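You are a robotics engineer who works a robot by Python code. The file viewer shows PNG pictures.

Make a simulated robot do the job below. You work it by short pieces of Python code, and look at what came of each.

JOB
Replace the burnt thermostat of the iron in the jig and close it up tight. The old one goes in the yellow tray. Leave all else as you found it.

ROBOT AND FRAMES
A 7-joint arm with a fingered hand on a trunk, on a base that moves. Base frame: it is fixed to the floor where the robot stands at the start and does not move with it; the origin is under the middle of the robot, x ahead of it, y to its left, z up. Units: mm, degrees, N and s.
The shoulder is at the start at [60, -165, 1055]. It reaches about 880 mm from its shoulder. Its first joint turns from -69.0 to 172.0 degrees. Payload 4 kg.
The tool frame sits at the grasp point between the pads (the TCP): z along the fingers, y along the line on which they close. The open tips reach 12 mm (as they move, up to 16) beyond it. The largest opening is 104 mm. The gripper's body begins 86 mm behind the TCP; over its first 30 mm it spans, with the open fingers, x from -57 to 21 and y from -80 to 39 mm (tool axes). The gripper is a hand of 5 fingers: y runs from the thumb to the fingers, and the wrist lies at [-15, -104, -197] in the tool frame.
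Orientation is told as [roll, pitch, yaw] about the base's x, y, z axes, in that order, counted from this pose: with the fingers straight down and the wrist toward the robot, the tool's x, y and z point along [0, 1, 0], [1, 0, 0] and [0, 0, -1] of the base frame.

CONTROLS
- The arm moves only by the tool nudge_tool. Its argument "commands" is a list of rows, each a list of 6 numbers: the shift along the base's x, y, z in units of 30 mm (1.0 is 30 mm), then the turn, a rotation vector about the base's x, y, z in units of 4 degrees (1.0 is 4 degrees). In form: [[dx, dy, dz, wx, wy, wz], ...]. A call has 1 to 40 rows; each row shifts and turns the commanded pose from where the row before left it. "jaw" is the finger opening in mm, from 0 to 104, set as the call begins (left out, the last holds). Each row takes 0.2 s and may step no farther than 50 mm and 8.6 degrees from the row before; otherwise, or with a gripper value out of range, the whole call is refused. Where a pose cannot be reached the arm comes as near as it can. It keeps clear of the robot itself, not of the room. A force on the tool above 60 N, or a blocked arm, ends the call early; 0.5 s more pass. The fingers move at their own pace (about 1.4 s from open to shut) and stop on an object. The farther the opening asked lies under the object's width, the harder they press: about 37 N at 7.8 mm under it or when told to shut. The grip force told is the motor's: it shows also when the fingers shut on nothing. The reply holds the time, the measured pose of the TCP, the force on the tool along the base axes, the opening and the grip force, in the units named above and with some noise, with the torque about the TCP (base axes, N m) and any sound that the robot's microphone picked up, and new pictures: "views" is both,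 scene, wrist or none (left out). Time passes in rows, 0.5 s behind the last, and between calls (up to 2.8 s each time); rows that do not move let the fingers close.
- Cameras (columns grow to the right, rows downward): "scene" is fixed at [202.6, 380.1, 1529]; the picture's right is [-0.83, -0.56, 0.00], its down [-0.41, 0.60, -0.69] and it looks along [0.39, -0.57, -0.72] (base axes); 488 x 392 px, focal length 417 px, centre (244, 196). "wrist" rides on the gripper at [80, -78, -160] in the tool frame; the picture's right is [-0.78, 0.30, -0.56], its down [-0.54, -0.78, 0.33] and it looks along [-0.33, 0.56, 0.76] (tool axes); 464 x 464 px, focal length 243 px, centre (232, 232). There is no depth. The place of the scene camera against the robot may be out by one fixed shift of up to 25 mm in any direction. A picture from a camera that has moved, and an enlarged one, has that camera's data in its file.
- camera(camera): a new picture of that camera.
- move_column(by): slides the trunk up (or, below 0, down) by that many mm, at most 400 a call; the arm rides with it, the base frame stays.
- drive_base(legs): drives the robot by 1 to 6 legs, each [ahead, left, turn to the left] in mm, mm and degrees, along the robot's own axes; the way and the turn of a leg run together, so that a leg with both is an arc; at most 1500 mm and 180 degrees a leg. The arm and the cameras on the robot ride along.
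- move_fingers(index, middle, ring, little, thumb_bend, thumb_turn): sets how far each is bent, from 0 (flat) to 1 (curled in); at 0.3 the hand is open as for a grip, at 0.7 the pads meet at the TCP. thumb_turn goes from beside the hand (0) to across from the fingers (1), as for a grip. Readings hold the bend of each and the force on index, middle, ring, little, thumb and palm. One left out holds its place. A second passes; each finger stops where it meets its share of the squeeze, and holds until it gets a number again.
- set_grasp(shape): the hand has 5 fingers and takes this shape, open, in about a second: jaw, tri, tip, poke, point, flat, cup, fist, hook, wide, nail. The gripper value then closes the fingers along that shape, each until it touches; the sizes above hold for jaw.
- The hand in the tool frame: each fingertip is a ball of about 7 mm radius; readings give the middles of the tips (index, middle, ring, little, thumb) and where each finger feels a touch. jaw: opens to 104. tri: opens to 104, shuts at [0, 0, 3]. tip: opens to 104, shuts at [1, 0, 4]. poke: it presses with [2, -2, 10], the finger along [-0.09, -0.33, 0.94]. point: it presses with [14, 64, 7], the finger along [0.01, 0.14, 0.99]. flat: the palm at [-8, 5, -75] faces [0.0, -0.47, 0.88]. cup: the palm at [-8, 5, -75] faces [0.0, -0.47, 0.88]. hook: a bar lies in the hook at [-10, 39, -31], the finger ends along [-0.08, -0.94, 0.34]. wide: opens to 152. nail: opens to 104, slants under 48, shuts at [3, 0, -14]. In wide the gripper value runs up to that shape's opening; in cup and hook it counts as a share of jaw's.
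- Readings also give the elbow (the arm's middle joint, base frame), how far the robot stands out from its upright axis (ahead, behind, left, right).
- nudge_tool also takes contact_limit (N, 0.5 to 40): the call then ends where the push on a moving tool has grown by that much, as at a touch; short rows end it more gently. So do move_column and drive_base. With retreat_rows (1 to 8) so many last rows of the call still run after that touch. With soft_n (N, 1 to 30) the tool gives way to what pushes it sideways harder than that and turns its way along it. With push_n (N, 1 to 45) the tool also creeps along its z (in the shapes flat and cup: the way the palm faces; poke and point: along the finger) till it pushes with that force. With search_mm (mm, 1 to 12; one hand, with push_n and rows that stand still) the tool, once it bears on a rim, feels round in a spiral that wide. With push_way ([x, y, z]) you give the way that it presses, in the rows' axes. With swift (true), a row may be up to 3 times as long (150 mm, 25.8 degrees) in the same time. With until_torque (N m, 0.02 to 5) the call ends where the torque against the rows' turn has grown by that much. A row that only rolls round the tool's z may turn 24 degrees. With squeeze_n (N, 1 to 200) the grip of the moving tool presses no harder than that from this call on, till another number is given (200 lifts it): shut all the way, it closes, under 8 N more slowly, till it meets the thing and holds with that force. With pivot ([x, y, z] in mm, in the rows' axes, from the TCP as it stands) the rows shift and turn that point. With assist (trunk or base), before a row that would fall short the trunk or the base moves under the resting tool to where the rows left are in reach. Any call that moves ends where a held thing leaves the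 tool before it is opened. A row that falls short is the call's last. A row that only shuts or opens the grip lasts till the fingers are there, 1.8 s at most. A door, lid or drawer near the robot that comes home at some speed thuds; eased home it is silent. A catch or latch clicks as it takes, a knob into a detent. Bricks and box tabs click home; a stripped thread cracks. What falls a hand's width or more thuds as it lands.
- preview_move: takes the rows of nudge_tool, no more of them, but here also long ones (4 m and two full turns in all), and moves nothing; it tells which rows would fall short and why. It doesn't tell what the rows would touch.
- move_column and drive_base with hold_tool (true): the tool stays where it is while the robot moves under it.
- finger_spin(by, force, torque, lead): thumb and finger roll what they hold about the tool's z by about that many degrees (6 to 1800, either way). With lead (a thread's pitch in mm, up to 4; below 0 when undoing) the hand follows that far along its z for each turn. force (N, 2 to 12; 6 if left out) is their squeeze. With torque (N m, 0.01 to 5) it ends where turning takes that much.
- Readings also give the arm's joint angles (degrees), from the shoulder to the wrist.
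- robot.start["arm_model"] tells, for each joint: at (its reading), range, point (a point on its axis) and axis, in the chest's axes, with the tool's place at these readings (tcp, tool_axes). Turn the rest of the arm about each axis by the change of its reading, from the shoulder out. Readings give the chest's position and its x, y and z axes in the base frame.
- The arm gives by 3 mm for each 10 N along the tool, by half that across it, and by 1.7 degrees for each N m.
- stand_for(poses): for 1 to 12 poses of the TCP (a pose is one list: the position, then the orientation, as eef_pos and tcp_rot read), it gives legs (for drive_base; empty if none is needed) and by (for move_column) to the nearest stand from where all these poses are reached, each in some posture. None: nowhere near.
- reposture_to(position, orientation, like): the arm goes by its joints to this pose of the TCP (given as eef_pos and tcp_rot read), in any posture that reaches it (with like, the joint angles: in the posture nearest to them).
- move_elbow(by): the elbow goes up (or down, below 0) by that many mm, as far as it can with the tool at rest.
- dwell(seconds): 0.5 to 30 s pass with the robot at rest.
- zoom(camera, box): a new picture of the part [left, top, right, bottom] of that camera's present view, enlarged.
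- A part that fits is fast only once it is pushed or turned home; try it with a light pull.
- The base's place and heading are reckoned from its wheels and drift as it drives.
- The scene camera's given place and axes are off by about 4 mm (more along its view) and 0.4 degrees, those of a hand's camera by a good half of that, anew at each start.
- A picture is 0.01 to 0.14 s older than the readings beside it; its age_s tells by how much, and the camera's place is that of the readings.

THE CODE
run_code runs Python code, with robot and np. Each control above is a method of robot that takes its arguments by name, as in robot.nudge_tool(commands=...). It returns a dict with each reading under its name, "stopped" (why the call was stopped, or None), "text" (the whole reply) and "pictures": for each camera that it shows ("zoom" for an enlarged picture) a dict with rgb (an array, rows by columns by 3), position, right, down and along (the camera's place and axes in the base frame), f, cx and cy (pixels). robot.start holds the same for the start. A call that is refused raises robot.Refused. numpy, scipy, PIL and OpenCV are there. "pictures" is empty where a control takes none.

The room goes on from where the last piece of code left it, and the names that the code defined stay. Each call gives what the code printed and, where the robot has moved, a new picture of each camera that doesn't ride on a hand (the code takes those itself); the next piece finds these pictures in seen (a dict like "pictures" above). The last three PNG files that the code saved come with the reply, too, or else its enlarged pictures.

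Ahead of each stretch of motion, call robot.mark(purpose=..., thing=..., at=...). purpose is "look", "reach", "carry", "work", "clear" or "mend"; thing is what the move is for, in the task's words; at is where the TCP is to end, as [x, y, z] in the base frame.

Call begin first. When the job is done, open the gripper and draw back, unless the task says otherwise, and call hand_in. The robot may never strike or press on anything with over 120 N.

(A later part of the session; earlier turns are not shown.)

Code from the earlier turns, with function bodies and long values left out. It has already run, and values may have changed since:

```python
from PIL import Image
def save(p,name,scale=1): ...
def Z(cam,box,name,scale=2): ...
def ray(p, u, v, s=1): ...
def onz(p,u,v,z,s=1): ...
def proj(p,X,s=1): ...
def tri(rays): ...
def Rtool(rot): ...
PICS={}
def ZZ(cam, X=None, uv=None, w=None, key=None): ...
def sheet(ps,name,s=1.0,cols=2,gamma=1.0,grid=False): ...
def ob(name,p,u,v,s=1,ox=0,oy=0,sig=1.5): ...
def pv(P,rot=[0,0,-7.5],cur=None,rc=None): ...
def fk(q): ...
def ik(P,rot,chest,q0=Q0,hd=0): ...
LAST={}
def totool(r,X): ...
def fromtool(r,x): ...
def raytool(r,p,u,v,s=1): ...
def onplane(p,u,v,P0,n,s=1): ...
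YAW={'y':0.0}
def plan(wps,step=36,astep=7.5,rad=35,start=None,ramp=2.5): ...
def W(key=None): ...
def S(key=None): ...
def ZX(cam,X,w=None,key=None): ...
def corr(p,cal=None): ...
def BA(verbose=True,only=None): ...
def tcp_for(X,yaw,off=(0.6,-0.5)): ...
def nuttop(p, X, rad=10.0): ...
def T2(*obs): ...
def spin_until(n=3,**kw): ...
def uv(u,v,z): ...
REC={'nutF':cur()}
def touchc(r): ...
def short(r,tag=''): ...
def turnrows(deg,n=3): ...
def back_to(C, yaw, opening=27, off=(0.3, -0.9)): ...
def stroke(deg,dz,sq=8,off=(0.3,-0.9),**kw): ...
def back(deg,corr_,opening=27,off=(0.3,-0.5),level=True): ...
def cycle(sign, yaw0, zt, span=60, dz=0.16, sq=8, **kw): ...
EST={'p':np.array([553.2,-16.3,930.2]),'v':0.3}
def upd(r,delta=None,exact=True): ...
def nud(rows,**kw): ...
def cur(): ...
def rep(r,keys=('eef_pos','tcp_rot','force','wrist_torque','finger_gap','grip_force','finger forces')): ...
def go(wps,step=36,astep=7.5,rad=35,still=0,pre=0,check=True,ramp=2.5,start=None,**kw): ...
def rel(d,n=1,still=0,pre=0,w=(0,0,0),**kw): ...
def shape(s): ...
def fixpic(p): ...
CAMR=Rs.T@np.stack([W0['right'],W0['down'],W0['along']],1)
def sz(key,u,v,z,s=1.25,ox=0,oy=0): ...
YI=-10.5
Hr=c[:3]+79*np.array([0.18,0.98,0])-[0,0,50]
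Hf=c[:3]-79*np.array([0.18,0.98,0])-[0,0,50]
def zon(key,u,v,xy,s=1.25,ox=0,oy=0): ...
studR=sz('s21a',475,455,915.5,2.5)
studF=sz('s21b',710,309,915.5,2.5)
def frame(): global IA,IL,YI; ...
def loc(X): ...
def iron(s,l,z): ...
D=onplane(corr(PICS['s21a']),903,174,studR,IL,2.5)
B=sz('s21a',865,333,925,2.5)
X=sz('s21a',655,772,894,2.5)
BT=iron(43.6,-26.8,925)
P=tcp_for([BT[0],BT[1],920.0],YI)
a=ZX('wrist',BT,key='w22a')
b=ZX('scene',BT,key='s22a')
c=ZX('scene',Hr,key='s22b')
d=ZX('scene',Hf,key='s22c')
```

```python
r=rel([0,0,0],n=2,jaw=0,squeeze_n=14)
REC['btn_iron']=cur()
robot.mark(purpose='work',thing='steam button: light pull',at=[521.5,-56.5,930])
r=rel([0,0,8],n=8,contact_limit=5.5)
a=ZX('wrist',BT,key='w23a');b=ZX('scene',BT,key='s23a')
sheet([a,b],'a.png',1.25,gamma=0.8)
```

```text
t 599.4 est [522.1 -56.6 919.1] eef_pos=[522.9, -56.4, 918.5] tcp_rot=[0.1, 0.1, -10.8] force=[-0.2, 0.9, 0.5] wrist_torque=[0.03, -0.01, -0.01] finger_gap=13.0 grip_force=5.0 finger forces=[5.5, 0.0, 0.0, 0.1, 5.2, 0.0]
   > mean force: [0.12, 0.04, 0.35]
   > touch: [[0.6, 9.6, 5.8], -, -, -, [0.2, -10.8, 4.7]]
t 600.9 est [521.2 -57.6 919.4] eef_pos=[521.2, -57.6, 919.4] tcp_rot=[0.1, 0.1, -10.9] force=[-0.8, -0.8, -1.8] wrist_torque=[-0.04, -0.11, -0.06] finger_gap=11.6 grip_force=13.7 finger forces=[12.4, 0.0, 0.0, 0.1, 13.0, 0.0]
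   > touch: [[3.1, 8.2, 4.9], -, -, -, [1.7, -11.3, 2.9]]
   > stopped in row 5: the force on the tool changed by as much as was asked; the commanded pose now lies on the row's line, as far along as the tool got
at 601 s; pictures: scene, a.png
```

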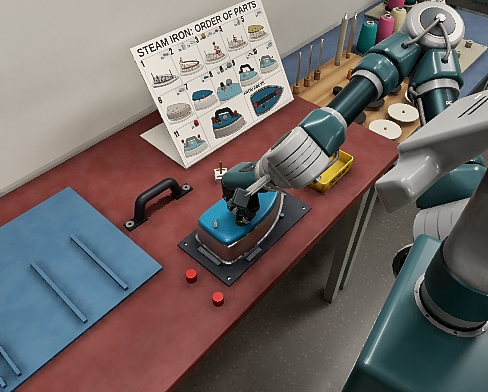

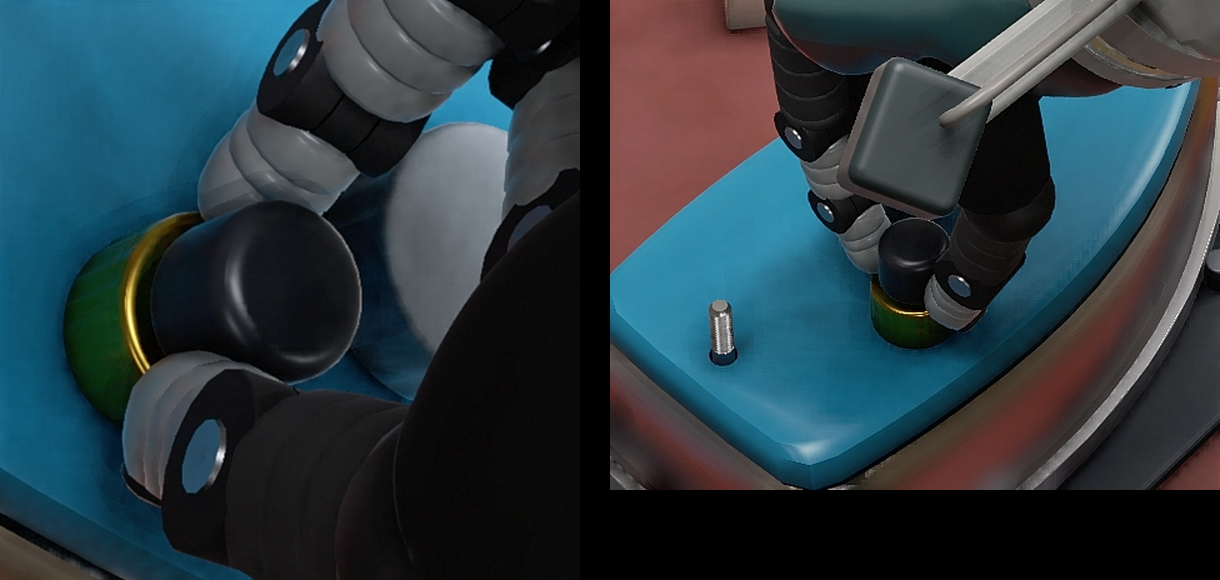

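```python
a=ZZ('scene',uv=(226,92),w=30); b=ZZ('scene',uv=(163,80),w=36)
sheet([a,b],'a.png',1.25)
save(W(),'b.png',2)
```

```text
at 601 s; pictures: a.png, b.png
```

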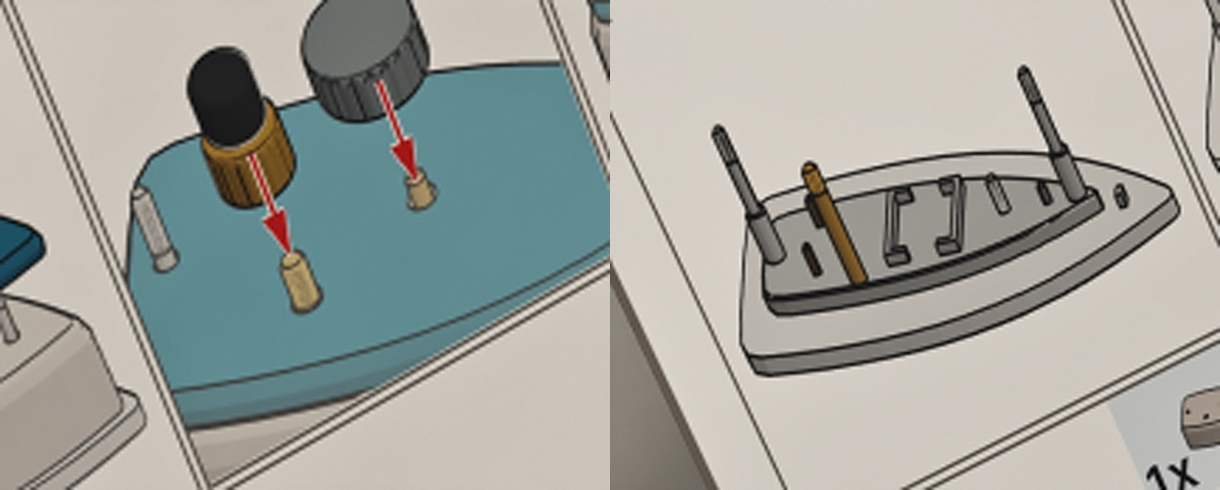

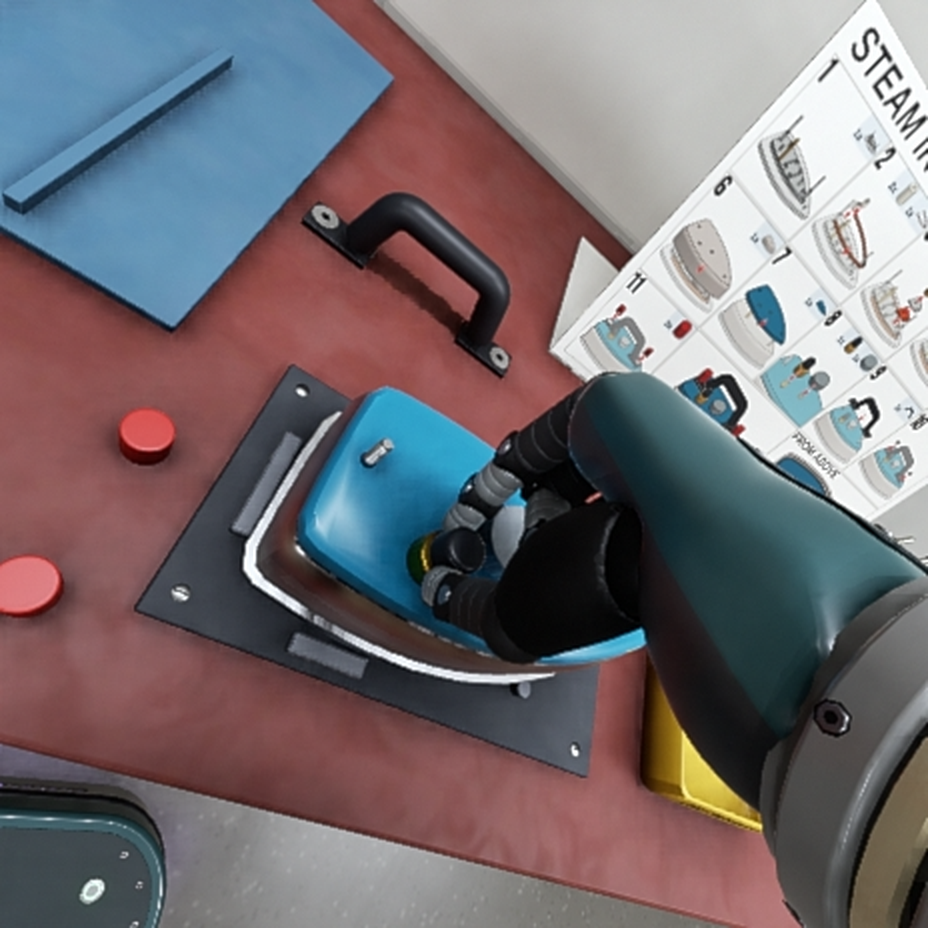

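```python
robot.mark(purpose='work',thing='steam button: unscrew',at=[521.5,-56.5,925])
print([l for l in LAST['r']['text'].split('\n') if 'joint' in l])
R=Rtool(LAST['r']['tcp_rot']); pv_=[float(x) for x in R@np.array([1.5,-1.2,0])]
for i in range(4):
    r=nud([[0,0,-0.3/30*(i==0),0,0,6/4]],pivot=pv_); YAW['y']+=6; short(r)
```

```text
['joint angles: [131.1, 52.4, -119.4, 141.7, -108.9, 78.8, -79.7]', "joints allow a turn about the tool's z of: [290.0, -60.0]"]
 601.4 [521.4, -57.9, 919.5] [-0.4, -0.1, -5.1] F [-1.2, -1.7, -1.2] T [-0.05, 0.0, -0.12] gap 11.0 ff 12.5 13.1 tc [ 3.2 -1.3  4.7]  
 602.0 [522.8, -56.9, 919.9] [-0.5, -0.1, 1.3] F [-1.4, -0.5, 0.5] T [-0.01, -0.02, -0.05] gap 10.9 ff 11.7 13.8 tc [ 2.1 -1.3  4.4]  
 602.5 [522.9, -56.7, 919.9] [-0.3, 0.1, 7.2] F [-1.0, -1.5, 0.5] T [0.01, -0.04, -0.07] gap 10.9 ff 11.8 13.9 tc [ 3.  -1.7  4.7]  
 603.2 [523.2, -55.3, 919.8] [-0.1, -0.1, 13.4] F [-2.5, 1.2, 0.3] T [0.03, -0.05, -0.05] gap 10.7 ff 10.6 13.8 tc [ 2.7 -2.4  4.5]
at 603 s; pictures: scene
```

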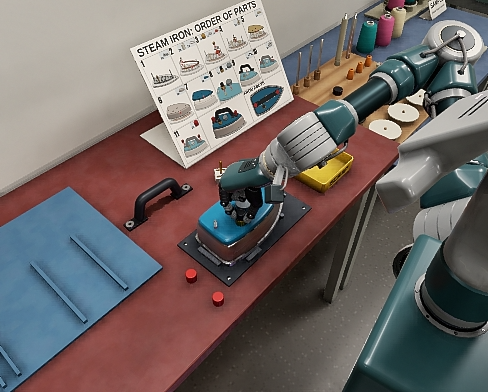

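```python
OFF=(0.5,-0.9)
def swing(C,yaw,opening,off=OFF):
    # fingers open, hand swings back about the part's axis and ends centred on it
    c=cur(); dy=yaw-c[5]; n=max(2,int(np.ceil(abs(dy)/8.4))); R=Rtool(c[3:])
    pv_=R@np.array([off[0],off[1],0]); d=np.array(C)-(c[:3]+pv_)
    w=np.degrees(np.cross(R[:,2],[0,0,-1.]))*0.6
    rows=[[0]*6]*2+[np.r_[d/30/n,(w+[0,0,dy])/4/n]]*n
    r=nud(rows,jaw=opening,pivot=[float(x) for x in pv_]); YAW['y']=yaw; cur(); return r
def twist(deg,dz,sq=8,off=OFF,**kw):
    n=int(np.ceil(abs(deg)/8.4)); R=Rtool(LAST['r']['tcp_rot'])
    rows=[[0]*6]*3+[[0,0,dz/30/n,0,0,deg/4/n]]*n
    r=nud(rows,jaw=0,squeeze_n=sq,pivot=[float(x) for x in R@np.array([off[0],off[1],0])],**kw)
    y0=YAW['y']; YAW['y']=y0+deg if not r['stopped'] else y0+deg/2; cur(); return r
CB=np.array([BT[0]+0.3,BT[1],920.0]); TB=24
for i in range(2):
    short(swing(CB+[0,0,TB/360],-140,26),'b'); r=twist(150,0.42); TB+=150; short(r,'t')
a=ZX('wrist',BT,key='w23a');b=ZX('scene',BT,key='s23a')
sheet([a,b],'a.png',1.25,gamma=0.8)
```

```text
b 608.8 [520.6, -55.4, 920.2] [-0.1, -0.2, -140.3] F [0.7, -0.6, -0.6] T [-0.01, 0.01, 0.03] gap 25.8 ff 0.0 0.0 tc None  
t 614.0 [522.3, -51.8, 919.0] [0.0, -0.2, 10.2] F [1.2, 11.2, 0.0] T [0.03, -0.02, -0.04] gap 9.4 ff 5.8 10.2 tc [ 2.6 -1.4  5.7]  
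b 620.0 [520.3, -57.9, 920.8] [-0.3, -0.1, -140.2] F [0.0, -0.6, 0.0] T [0.0, -0.04, 0.03] gap 26.8 ff 0.1 0.1 tc None  
t 625.4 [521.0, -55.1, 922.8] [-0.5, -0.2, 9.8] F [4.5, 11.3, 0.3] T [0.03, -0.05, -0.06] gap 8.0 ff 6.0 12.6 tc [ 4.4 -1.2  2.9]
at 625 s; pictures: scene, a.png
```

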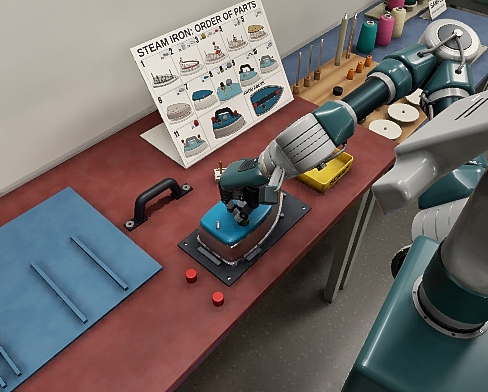

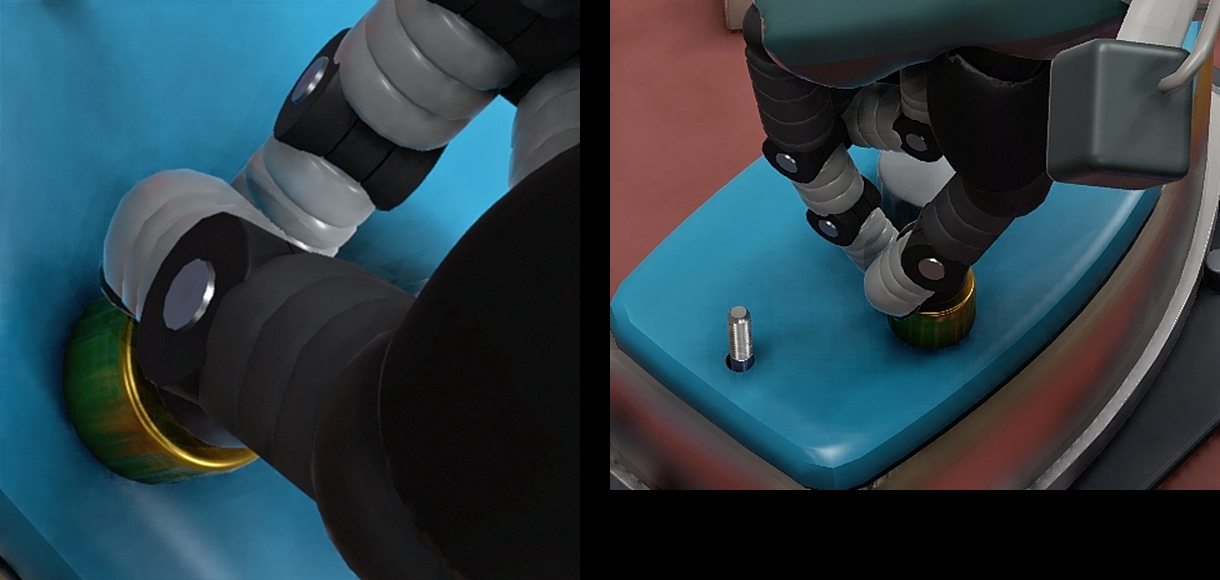

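```python
print(LAST['r']['fingertips'])
robot.mark(purpose='mend',thing='steam button: grip anew',at=[517,-56,921])
r=rel([0,0,0],n=2,jaw=34); print(r['fingertips'])
a=ZX('wrist',BT,key='w24a');b=ZX('scene',BT,key='s24a');c=ZX('scene',studF,key='s24b')
sheet([a,b,c],'a.png',1.25,gamma=0.8)
```

```text
[[1.2, 8.4, 3.4], [-8.0, -2.5, -58.1], [-24.8, -4.5, -66.6], [-37.5, -5.7, -71.1], [12.2, -2.1, -0.3]]
t 627.2 est [522.2 -56.4 922.1] eef_pos=[523.1, -56.3, 923.0] tcp_rot=[-0.4, -0.1, 9.8] force=[0.5, 0.2, 0.7] wrist_torque=[-0.02, 0.04, -0.01] finger_gap=37.1 grip_force=0.1 finger forces=[0.0, 0.0, 0.0, 0.0, 0.0, 0.1]
   > mean force: [0.95, 3.59, -0.01]
[[-0.1, 24.9, 3.8], [-8.3, -2.6, -47.8], [-24.8, -7.3, -54.3], [-36.6, -8.0, -61.8], [1.0, -25.8, 3.4]]
at 627 s; pictures: scene, a.png
```

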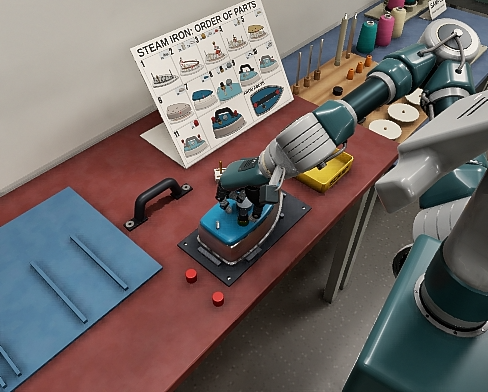

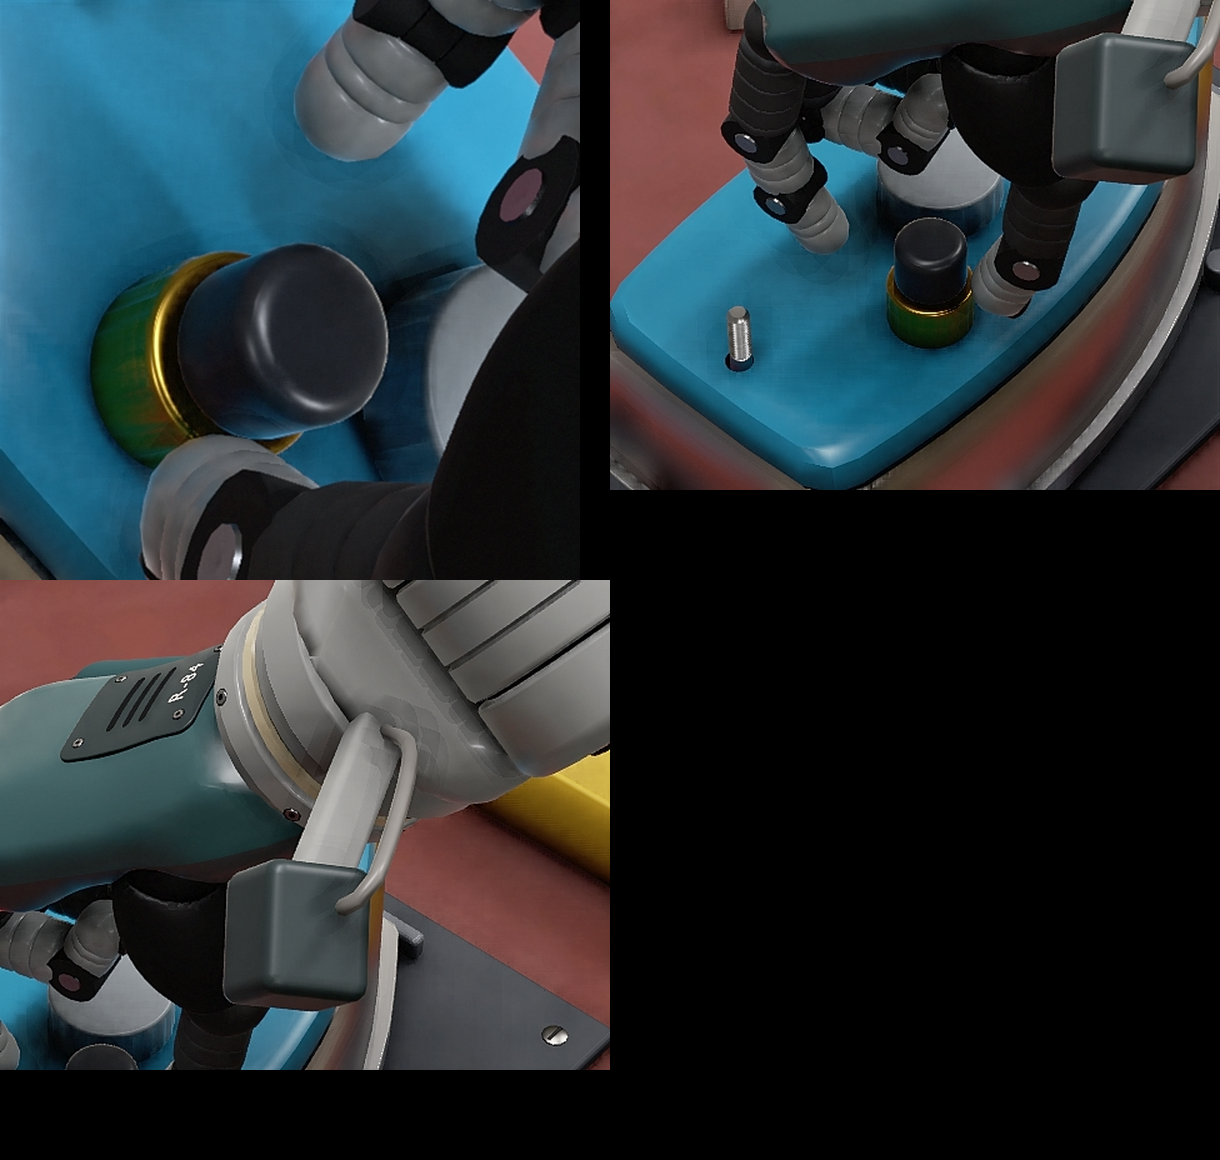

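```python
B2=sz('s24a',930,243,925.6,ox=610); print(B2,sz('w24a',318,332,925.6),sz('s24a',738,312,915.5,ox=610), zon('s24a',930,292,B2,ox=610))
CB=np.array([B2[0],B2[1],920.3])
robot.mark(purpose='work',thing='steam button: unscrew',at=[float(CB[0]),float(CB[1]),924])
def strokes(C,n,y0,deg,sq=7,opening=25,pitch=1.0,Fmax=8,gapmin=9,**kw):
    tot=0
    for i in range(n):
        rb=swing(C,y0,opening); r=twist(deg,deg/360*pitch,sq=sq,**kw); tot+=deg; C[2]+=deg/360*pitch
        F=np.array(r['force']); C[:2]+=np.clip(0.08*F[:2],-0.4,0.4)
        short(r,str(np.round(C,1)))
        if r['stopped'] or np.linalg.norm(F)>Fmax or r['finger_gap']<gapmin or r.get('sound'): break
    return tot
TB+=strokes(CB,4,-52,60); print(TB)
a=ZX('wrist',CB,key='w24a');b=ZX('scene',BT,key='s25a')
sheet([a,b],'a.png',1.25,gamma=0.8)
```

```text
[517.8 -58.3 925.6] [519.  -60.8 925.6] [550.3 -18.9 915.5] [517.9 -58.3 906.3]
[518.  -58.7 920.5] 633.7 [519.0, -65.8, 920.5] [-0.4, -0.3, 8.1] F [2.0, -7.1, 0.6] T [-0.02, -0.02, -0.03] gap 11.5 ff 8.4 3.6 tc [ 3.5 -2.2  3.4]  
[517.9 -58.3 920.6] 641.3 [518.2, -53.0, 918.9] [-0.1, 0.3, 8.1] F [-1.8, 5.5, 0.9] T [0.0, -0.01, -0.06] gap 13.2 ff 4.5 8.8 tc [-0.3 -1.   3.7]  
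[517.8 -58.2 920.8] 648.3 [518.1, -59.7, 921.4] [0.1, 0.0, 7.7] F [-0.5, 1.9, -1.1] T [-0.01, -0.02, -0.1] gap 11.5 ff 8.2 7.8 tc [ 1.9 -1.7  4.2]  
[517.8 -57.8 921. ] 654.9 [519.7, -56.0, 920.3] [0.1, 0.0, 8.1] F [0.0, 9.2, 0.7] T [0.06, 0.03, -0.03] gap 11.9 ff 7.2 9.0 tc [ 1.3 -1.2  3.5]  
564
at 655 s; pictures: scene, a.png
```

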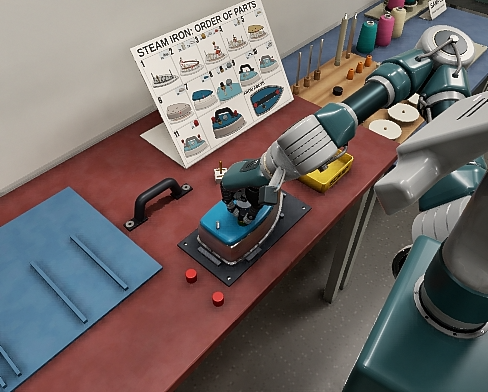

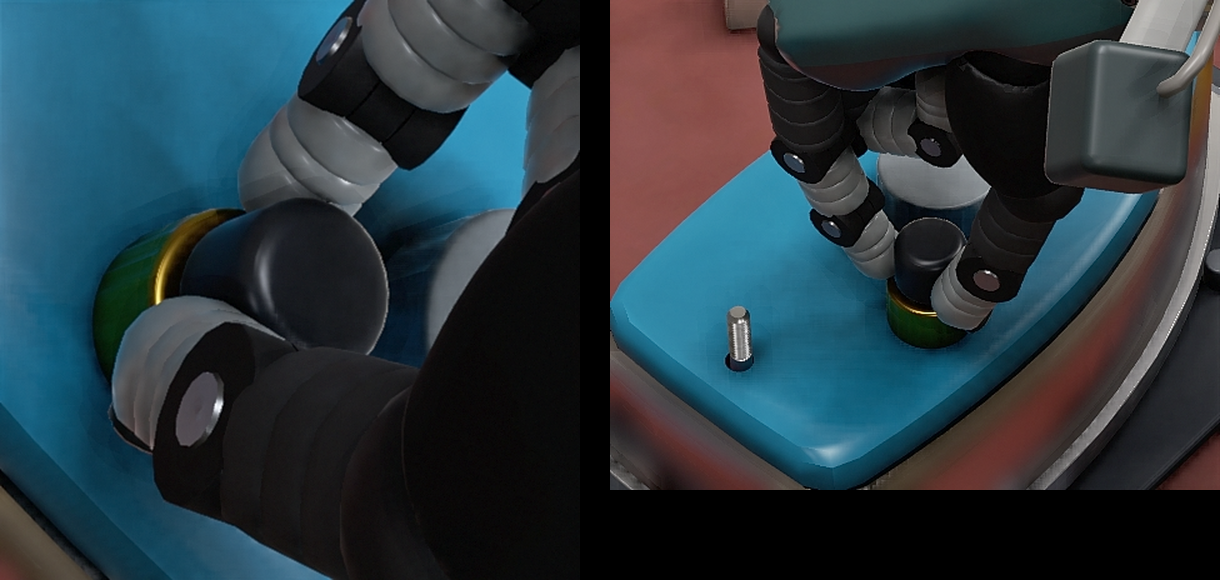

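```python
def crop(key,box,s=1.25,ox=0,oy=0,k=6,g=0.7):
    b=[(box[0]-ox)/s,(box[1]-oy)/s,(box[2]-ox)/s,(box[3]-oy)/s]
    a=(PICS[key]['rgb']/255.)**g*255
    return Image.fromarray(a.astype('uint8')).resize((int((b[2]-b[0])*k),int((b[3]-b[1])*k)),Image.BICUBIC,box=b)
ims=[crop(k,[860,200,990,360],ox=610,k=3.8) for k in('s22a','s24a','s25a')]
o=Image.new('RGB',(sum(i.width for i in ims),ims[0].height));x=0
for i in ims:o.paste(i,(x,0));x+=i.width
o.save('a.png')
for k in('s22a','s24a','s25a'):
    p=PICS[k]; print(k,p['cx'],p['cy'],p['f'])
    a=p['rgb'].astype(float); col=int((915 if k=='s22a' else 930)-610)*4//5
    print(np.round(a[270:285,col-2:col+3,2].mean(1)))
print(LAST['r']['text'])
```

```text
s22a 261.1 95.9 2497.2
[ 4.  2.  3.  2.  2.  2.  2.  3.  4. 18. 45. 50. 53. 60. 57.]
s24a 261.1 95.9 2497.2
[ 2.  2.  3.  3.  3.  2.  2.  3.  5. 25. 32. 44. 45. 53. 60.]
s25a 261.1 95.9 2497.2
[ 3.  2.  3.  2.  2.  2.  2.  3.  6. 25. 30. 43. 44. 53. 61.]
time: 654.9
eef_pos: [519.7, -56.0, 920.3]
tcp_rot: [0.1, 0.0, 8.1]
force: [0.0, 9.2, 0.7]
wrist_torque: [0.06, 0.03, -0.03]
finger_gap: 11.9
grip_force: 6.8
shape: tip
bend: [0.66, 1.0, 1.0, 1.0, 0.65, 0.99]
finger forces: [7.2, 0.0, 0.0, 0.1, 9.0, 0.0]
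fingertips: [[1.1, 12.2, 4.0], [-7.8, -1.3, -57.9], [-24.9, -4.7, -66.2], [-36.5, -4.7, -70.3], [5.5, -14.4, 3.2]]
touch: [[-0.2, 7.6, 4.0], -, -, -, [2.8, -9.9, 3.0]]
joint angles: [125.0, 62.9, -112.7, 142.0, -109.4, 71.2, -104.9]
elbow: [316.5, -389.4, 1147.8]
joints allow a turn about the tool's z of: [310.0, -40.0]
trunk travel left (down, up): [-553.0, 357.0]
robot x, y, heading: [107.9, 75.6, 0.2]
stands out: [453.0, 240.0, 240.0, 530.0]
chest position: [111.7, 68.9, 1057.5]
chest axes: [[1.0, 0.0027, -0.0015], [-0.0027, 1.0, 0.0016], [0.0015, -0.0016, 1.0]]
at 655 s; pictures: a.png
```

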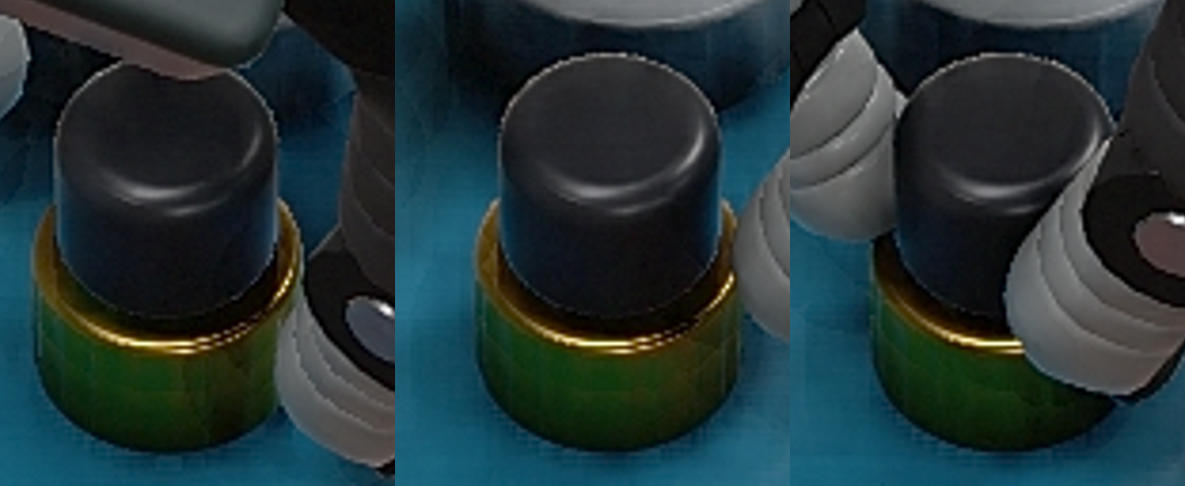

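```python
robot.mark(purpose='mend',thing='steam button: firmer grip',at=[518,-58.3,920])
CB=np.array([517.9,-58.3,919.5])
EST['p']=np.array([519.5,-57.5,920.5]);EST['v']=1.0
r=swing(CB,-95,30); short(r,'b'); print(EST['p'],r['joint angles'])
a=ZX('wrist',[517.9,-58.3,925],key='w26a');b=ZX('scene',BT,key='s26a')
sheet([a,b],'a.png',1.25,gamma=0.8)
```

```text
b 660.1 [518.9, -59.7, 919.5] [0.0, 0.5, -95.1] F [0.2, 0.5, -0.1] T [0.0, 0.02, 0.0] gap 28.8 ff 0.0 0.0 tc None  
[518.3 -59.5 919.5] [127.5, 28.3, -120.3, 118.4, -69.8, 103.4, -8.3]
at 660 s; pictures: scene, a.png
```

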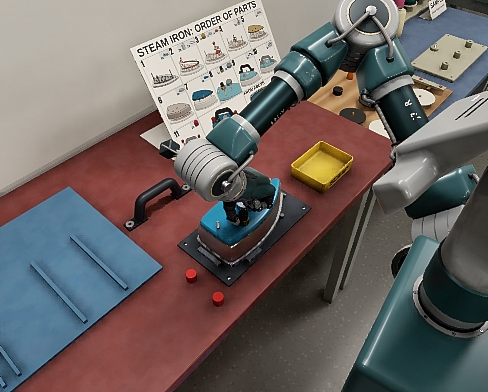

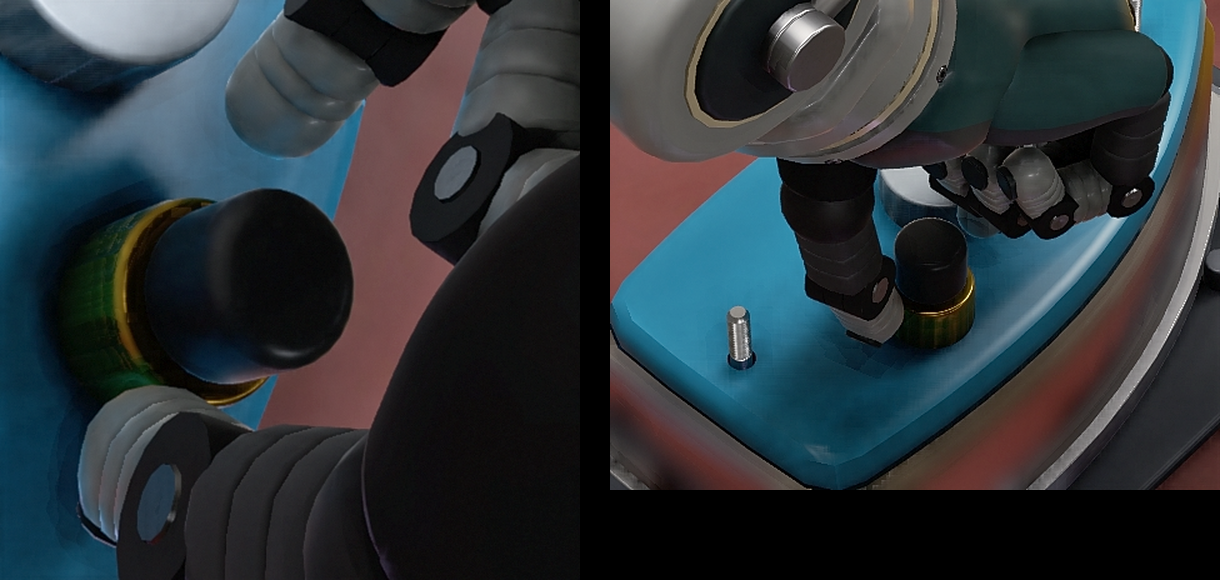

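```python
CAMP=np.array([81.0,-78.6,-160.0])
def camT(p):
    q=dict(p); q['position']=CAMP.copy(); q['right'],q['down'],q['along']=CAMR.T; q['cam']='wrist'; q['pre']=False
    return corr(q)
def tz(key,u,v,z,s=1.25,ox=0,oy=0):
    p=PICS[key] if isinstance(key,str) else key
    return onz(camT(p),u-ox,v-oy,z,s)
print(tz('w26a',285,280,-5.7), tz('w22a',288,290,-5.7), tz('w9a',503,466,-2,2), tz('w16a',390,370,-4,1.5))
r=rel([0,0,0],n=4,jaw=0,squeeze_n=25); print(r['fingertips'])
robot.mark(purpose='work',thing='steam button: unscrew',at=[518,-58.3,924])
```

```text
[-1.4 -3.7 -5.7] [-0.3 -2.1 -5.7] [ 0.7 -1.9 -2. ] [ 1.6 -3.8 -4. ]
t 662.2 est [524.8 -60.1 920. ] eef_pos=[525.6, -60.2, 920.1] tcp_rot=[0.7, 0.5, -95.1] force=[13.9, 0.4, 1.1] wrist_torque=[-0.01, -0.13, -0.04] finger_gap=9.4 grip_force=0.0 finger forces=[0.0, 0.0, 0.1, 0.0, 0.1, 0.0]
   > mean force: [3.53, 0.96, 0.21]
[[4.1, 2.5, -0.2], [-8.6, -2.7, -56.9], [-25.1, -6.3, -64.4], [-36.6, -7.5, -69.3], [1.0, -7.3, 0.5]]
at 662 s; pictures: scene
```

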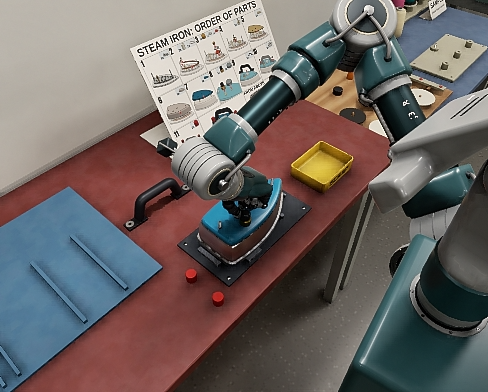

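```python
print(LAST['r']['text'])
a=ZX('wrist',[517.9,-58.3,925],key='w27a');b=ZX('scene',BT,key='s27a')
robot.mark(purpose='mend',thing='steam button: let go',at=[518,-58.3,920])
r=rel([0,0,0],n=3,jaw=34); print(r['text'])
c=ZX('wrist',[517.9,-58.3,925],key='w28a');d=ZX('scene',BT,key='s28a')
sheet([a,b,c,d],'a.png',1.25,gamma=0.7)
```

```text
time: 662.2
eef_pos: [525.6, -60.2, 920.1]
tcp_rot: [0.7, 0.5, -95.1]
force: [13.9, 0.4, 1.1]
mean force: [3.53, 0.96, 0.21]
wrist_torque: [-0.01, -0.13, -0.04]
finger_gap: 9.4
grip_force: 0.0
shape: tip
bend: [0.72, 1.0, 1.0, 1.0, 0.66, 1.0]
finger forces: [0.0, 0.0, 0.1, 0.0, 0.1, 0.0]
fingertips: [[4.1, 2.5, -0.2], [-8.6, -2.7, -56.9], [-25.1, -6.3, -64.4], [-36.6, -7.5, -69.3], [1.0, -7.3, 0.5]]
joint angles: [127.6, 28.2, -120.3, 118.1, -70.2, 103.4, -8.1]
elbow: [418.7, -238.0, 1237.6]
joints allow a turn about the tool's z of: [200.0, -140.0]
trunk travel left (down, up): [-552.0, 358.0]
robot x, y, heading: [107.5, 73.2, -0.1]
stands out: [452.0, 240.0, 240.0, 387.0]
chest position: [116.1, 70.4, 1055.7]
chest axes: [[1.0, 0.0024, -0.0049], [-0.0023, 1.0, 0.0017], [0.0049, -0.0017, 1.0]]
t 664.1 est [524.1 -60.2 920.3] eef_pos=[523.4, -60.2, 920.6] tcp_rot=[0.6, 0.5, -95.1] force=[-0.1, 0.6, 0.7] wrist_torque=[0.0, 0.01, 0.0] finger_gap=36.1 grip_force=0.1 finger forces=[0.1, 0.0, 0.0, 0.0, 0.1, 0.1]
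   > mean force: [3.68, 0.26, -0.01]
time: 664.1
eef_pos: [523.4, -60.2, 920.6]
tcp_rot: [0.6, 0.5, -95.1]
force: [-0.1, 0.6, 0.7]
mean force: [3.68, 0.26, -0.01]
wrist_torque: [0.0, 0.01, 0.0]
finger_gap: 36.1
grip_force: 0.1
shape: tip
bend: [0.57, 0.93, 0.95, 0.96, 0.56, 1.0]
finger forces: [0.1, 0.0, 0.0, 0.0, 0.1, 0.1]
fingertips: [[0.5, 23.5, 3.5], [-9.1, -4.3, -47.4], [-24.0, -6.6, -55.3], [-35.8, -8.9, -62.9], [-0.5, -24.7, 3.4]]
joint angles: [127.3, 28.1, -120.3, 117.7, -70.3, 103.4, -8.5]
elbow: [422.5, -235.8, 1235.6]
joints allow a turn about the tool's z of: [200.0, -140.0]
trunk travel left (down, up): [-551.0, 359.0]
robot x, y, heading: [107.1, 73.2, -0.1]
stands out: [452.0, 240.0, 240.0, 386.0]
chest position: [112.1, 69.6, 1056.0]
chest axes: [[1.0, 0.0023, -0.0024], [-0.0023, 1.0, 0.002], [0.0024, -0.0019, 1.0]]
at 664 s; pictures: scene, a.png
```

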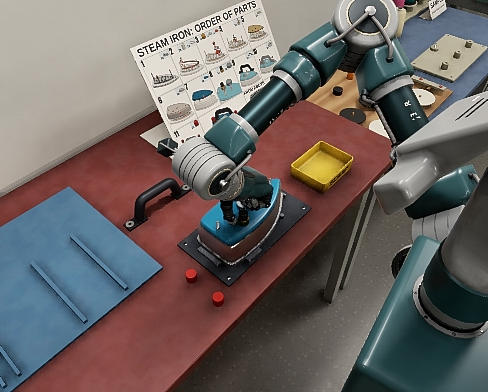

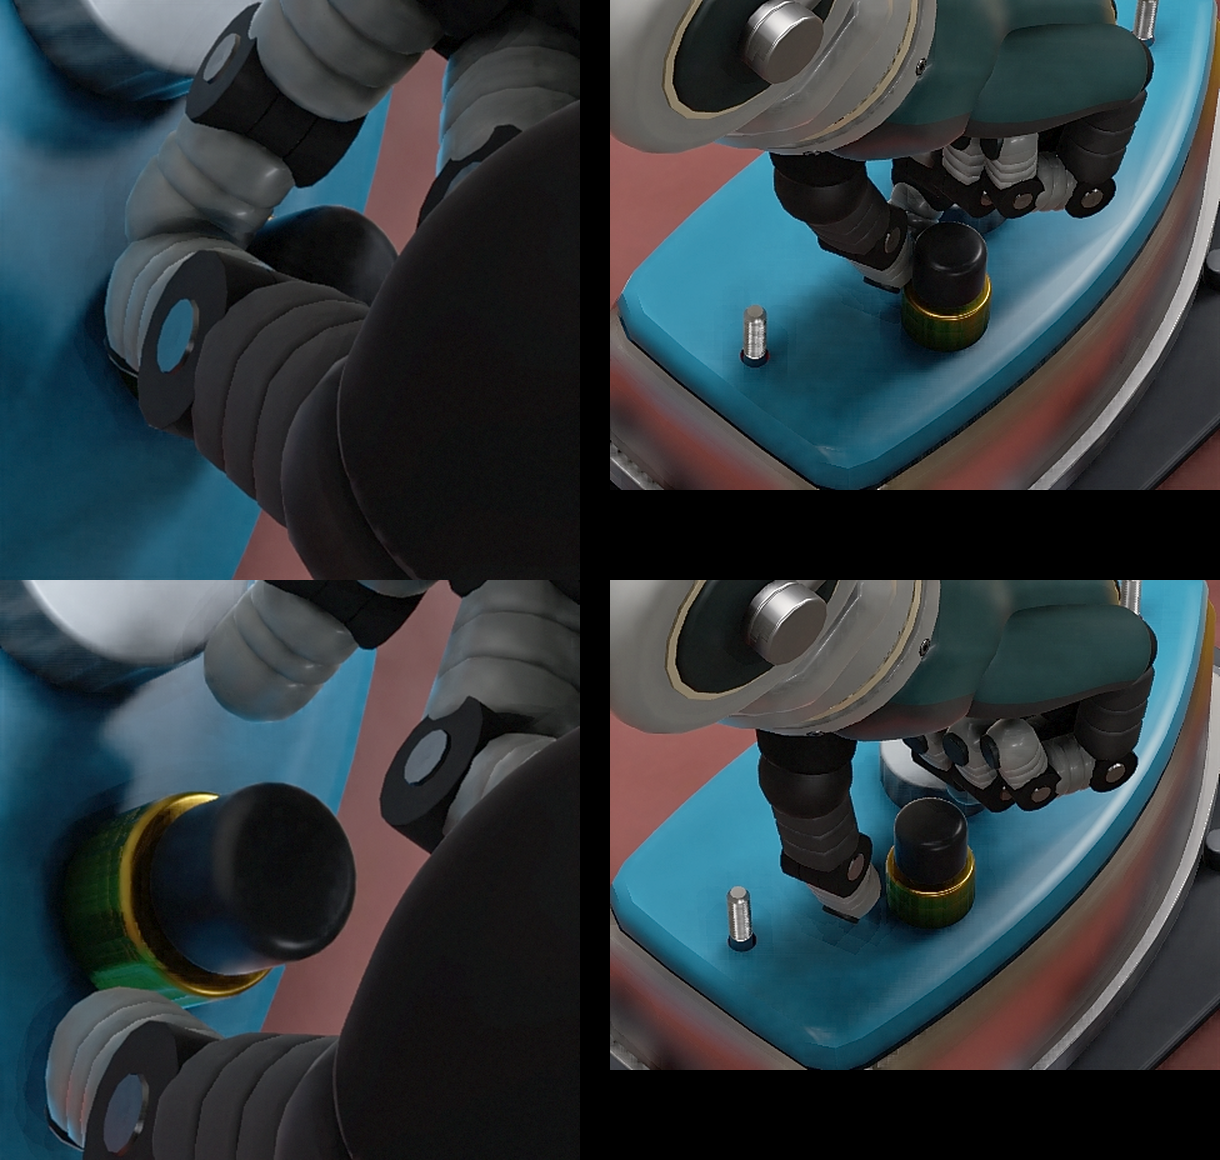

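```python
robot.mark(purpose='reach',thing='thermostat dial',at=[538,-95,909])
c=cur()
r=go([[c[0],c[1],945,0.3,0.3,-90],[538,-95,955,-25],[538,-95,942,-14]],rad=[12,10],astep=8.2,step=20)
r=shape('tri')
a=ZX('wrist',[538,-95,908],key='w29a');b=ZX('scene',[538,-95,908],key='s29a');c=ZX('wrist',[535,-40,915],key='w29b');d=ZX('scene',[535,-40,915],key='s29b')
sheet([a,b,c,d],'a.png',1.25,gamma=0.8)
```

```text
t 667.2 est [531.9 -96.8 941.6] eef_pos=[531.1, -97.0, 941.6] tcp_rot=[-0.7, 0.1, -13.6] force=[0.2, 0.0, 0.0] wrist_torque=[0.01, -0.01, -0.02] finger_gap=36.1 grip_force=0.0 finger forces=[0.1, 0.1, 0.0, 0.0, 0.1, 0.0]
t 668.1 est [531.4 -96.5 941.1] eef_pos=[531.0, -96.2, 940.6] tcp_rot=[-0.7, 0.1, -13.7] force=[-0.4, 0.7, -0.3] wrist_torque=[-0.01, 0.03, -0.02] finger_gap=95.8 grip_force=0.1 finger forces=[0.1, 0.0, 0.1, 0.0, 0.0, 0.0]
at 669 s; pictures: scene, a.png
```

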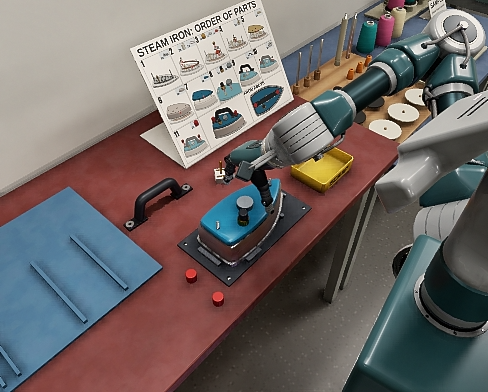

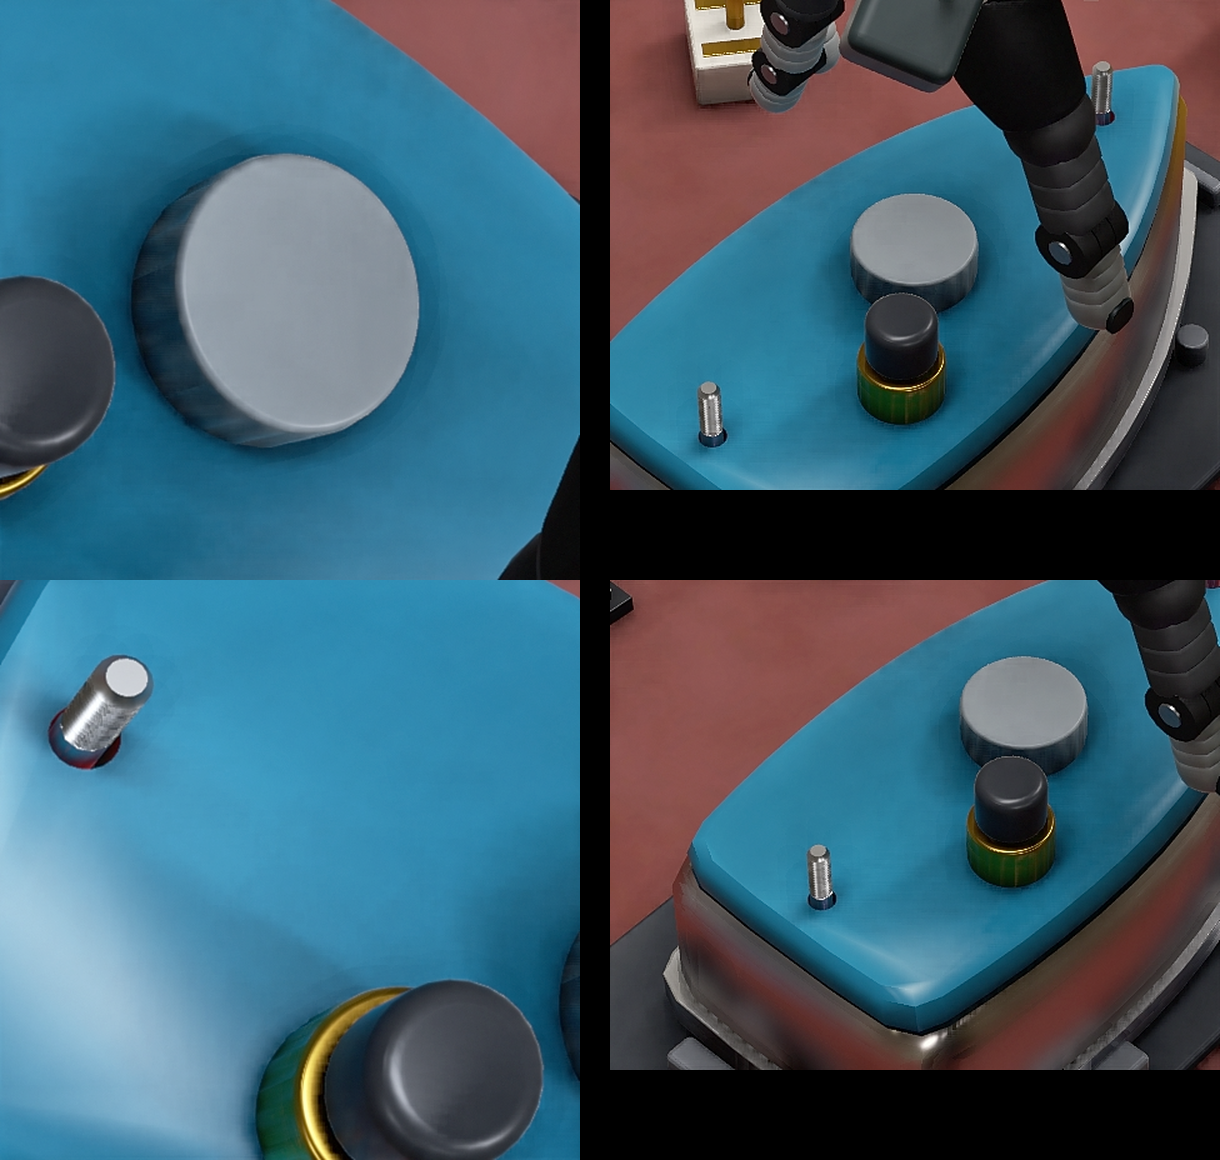

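```python
studR=sz('s29a',709,387,915.5,ox=610); studF=sz('s29a',1102,67,915.5,ox=610); frame(); print(studR,studF,YI,np.linalg.norm(studR-studF))
D=sz('s29a',914,239,908.3,ox=610); B=sz('s29a',901,320,925,ox=610); print(D,loc(D),B,loc(B),zon('s29a',901,391,iron(43.6,-26.8,0),ox=610))
print('wrist',sz('w29a',298,294,908.3),sz('w29b',126,677,915.5,oy=580),sz('w29b',460,1067,925,oy=580), PICS['w29a']['position'], EST['p']+Rtool(cur()[3:])@CAMP)
print(LAST['r']['robot x, y, heading'])
```

```text
[550.3 -19.1 915.5] [ 528.7 -175.   915.5] -7.892691003433856 157.35779489882233
[539.4 -96.5 908.3] [ 78.1  -0.2 908.3] [517.8 -58.3 925. ] [ 43.3 -26.8 925. ] [517.9 -58.5 896.6]
wrist [537.7 -95.9 908.3] [549.2 -19.  915.5] [517.4 -58.8 925. ] [ 475.5    2.2 1099.3] [ 475.     2.6 1100.3]
[107.2, 73.2, -0.1]
at 669 s; pictures: none, as the robot has not moved
```

```python
c=cur(); P=np.array([538.9,-96.4,909.0])
r=go([[P[0],P[1],930,-14],[*P,-14]],step=12,rad=8,jaw=46,contact_limit=4)
a=ZX('wrist',D,key='w30a');b=ZX('scene',D,key='s30a')
sheet([a,b],'a.png',1.25,gamma=0.8); print(r['fingertips'])
```

```text
t 672.6 est [538.7 -96.3 909.2] eef_pos=[538.4, -96.2, 909.6] tcp_rot=[0.3, -0.4, -14.2] force=[0.0, -1.3, -0.6] wrist_torque=[0.0, 0.0, 0.02] finger_gap=43.5 grip_force=0.1 finger forces=[0.1, 0.0, 0.0, 0.1, 0.0, 0.0]
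[[8.2, 29.6, 3.6], [-8.6, 30.5, 4.2], [-25.4, -6.3, -55.4], [-36.5, -7.3, -61.2], [0.2, -31.9, 2.4]]
at 673 s; pictures: scene, a.png
```

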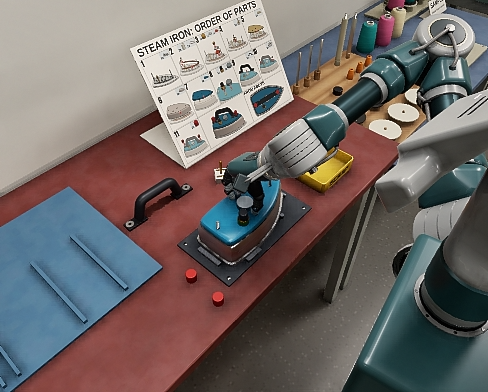

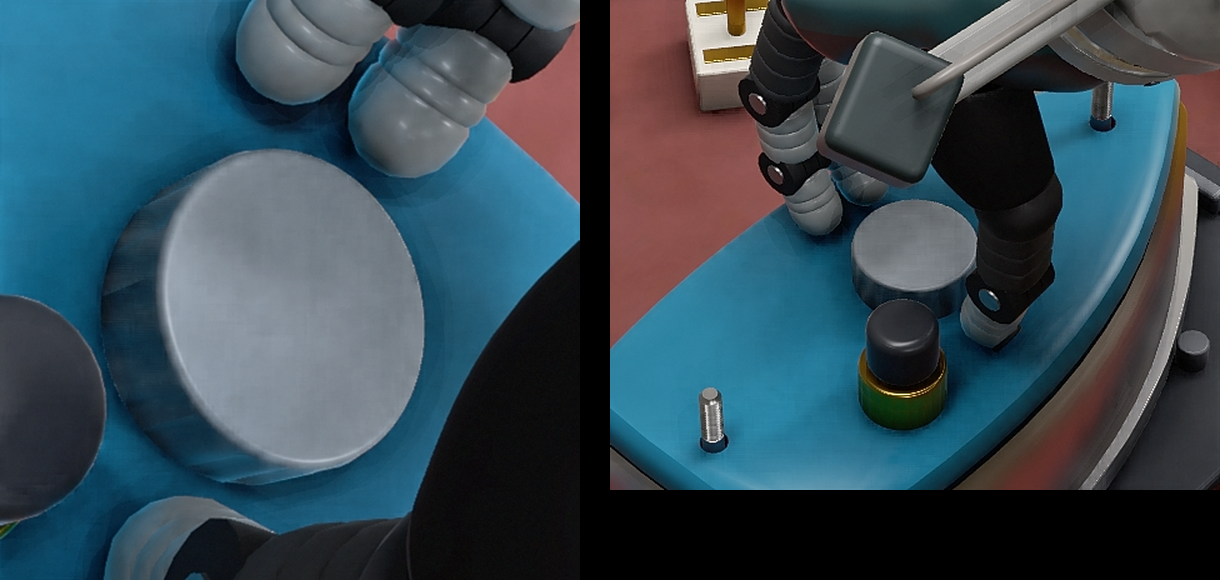

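```python
print(tz('w30a',291,312,0.9))
r=nud([[-0.6/30,0,-0.9/30,0,0,0]]+[[0]*6]*4,jaw=0,squeeze_n=16); rep(r); print(r['fingertips'])
REC['dial_iron']=cur()
ok=r['finger_gap']>20 and np.linalg.norm(r['force'])<6
if ok:
    robot.mark(purpose='work',thing='thermostat dial: pull off',at=[538,-96,925])
    r=rel([0,0,16],n=10,contact_limit=9)
a=ZX('wrist',D,key='w31a');b=ZX('scene',D,key='s31a')
sheet([a,b],'a.png',1.25,gamma=0.8)
```

```text
[-0.1 -2.5  0.9]
t 674.0 est [538.  -96.  908.1] eef_pos=[537.8, -95.1, 907.7] tcp_rot=[0.2, -0.2, -14.2] force=[-1.3, -0.9, 1.4] wrist_torque=[0.02, 0.06, -0.05] finger_gap=27.0 grip_force=16.1 finger forces=[8.5, 8.3, 0.0, 0.0, 17.4, 0.0]
   > mean force: [-0.45, 0.06, 3.03]
   > touch: [[7.7, 16.9, 4.6], [-6.8, 15.0, 3.0], -, -, [1.7, -17.1, 3.8]]
[[9.2, 19.4, 3.9], [-7.4, 20.3, 4.0], [-24.6, -7.0, -59.4], [-36.1, -8.6, -65.5], [-0.1, -20.8, 3.4]]
t 676.5 est [538.  -96.2 924.2] eef_pos=[538.0, -96.9, 924.5] tcp_rot=[0.1, -0.3, -14.1] force=[-0.1, -0.3, -0.3] wrist_torque=[0.04, -0.03, 0.0] finger_gap=24.9 grip_force=16.1 finger forces=[6.2, 7.8, 0.1, 0.1, 13.9, 0.1]
   > touch: [[6.9, 14.2, 1.5], [-7.8, 15.8, 1.6], -, -, [-1.9, -16.1, 2.0]]
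   > heard: pop
at 676 s; pictures: scene, a.png
```

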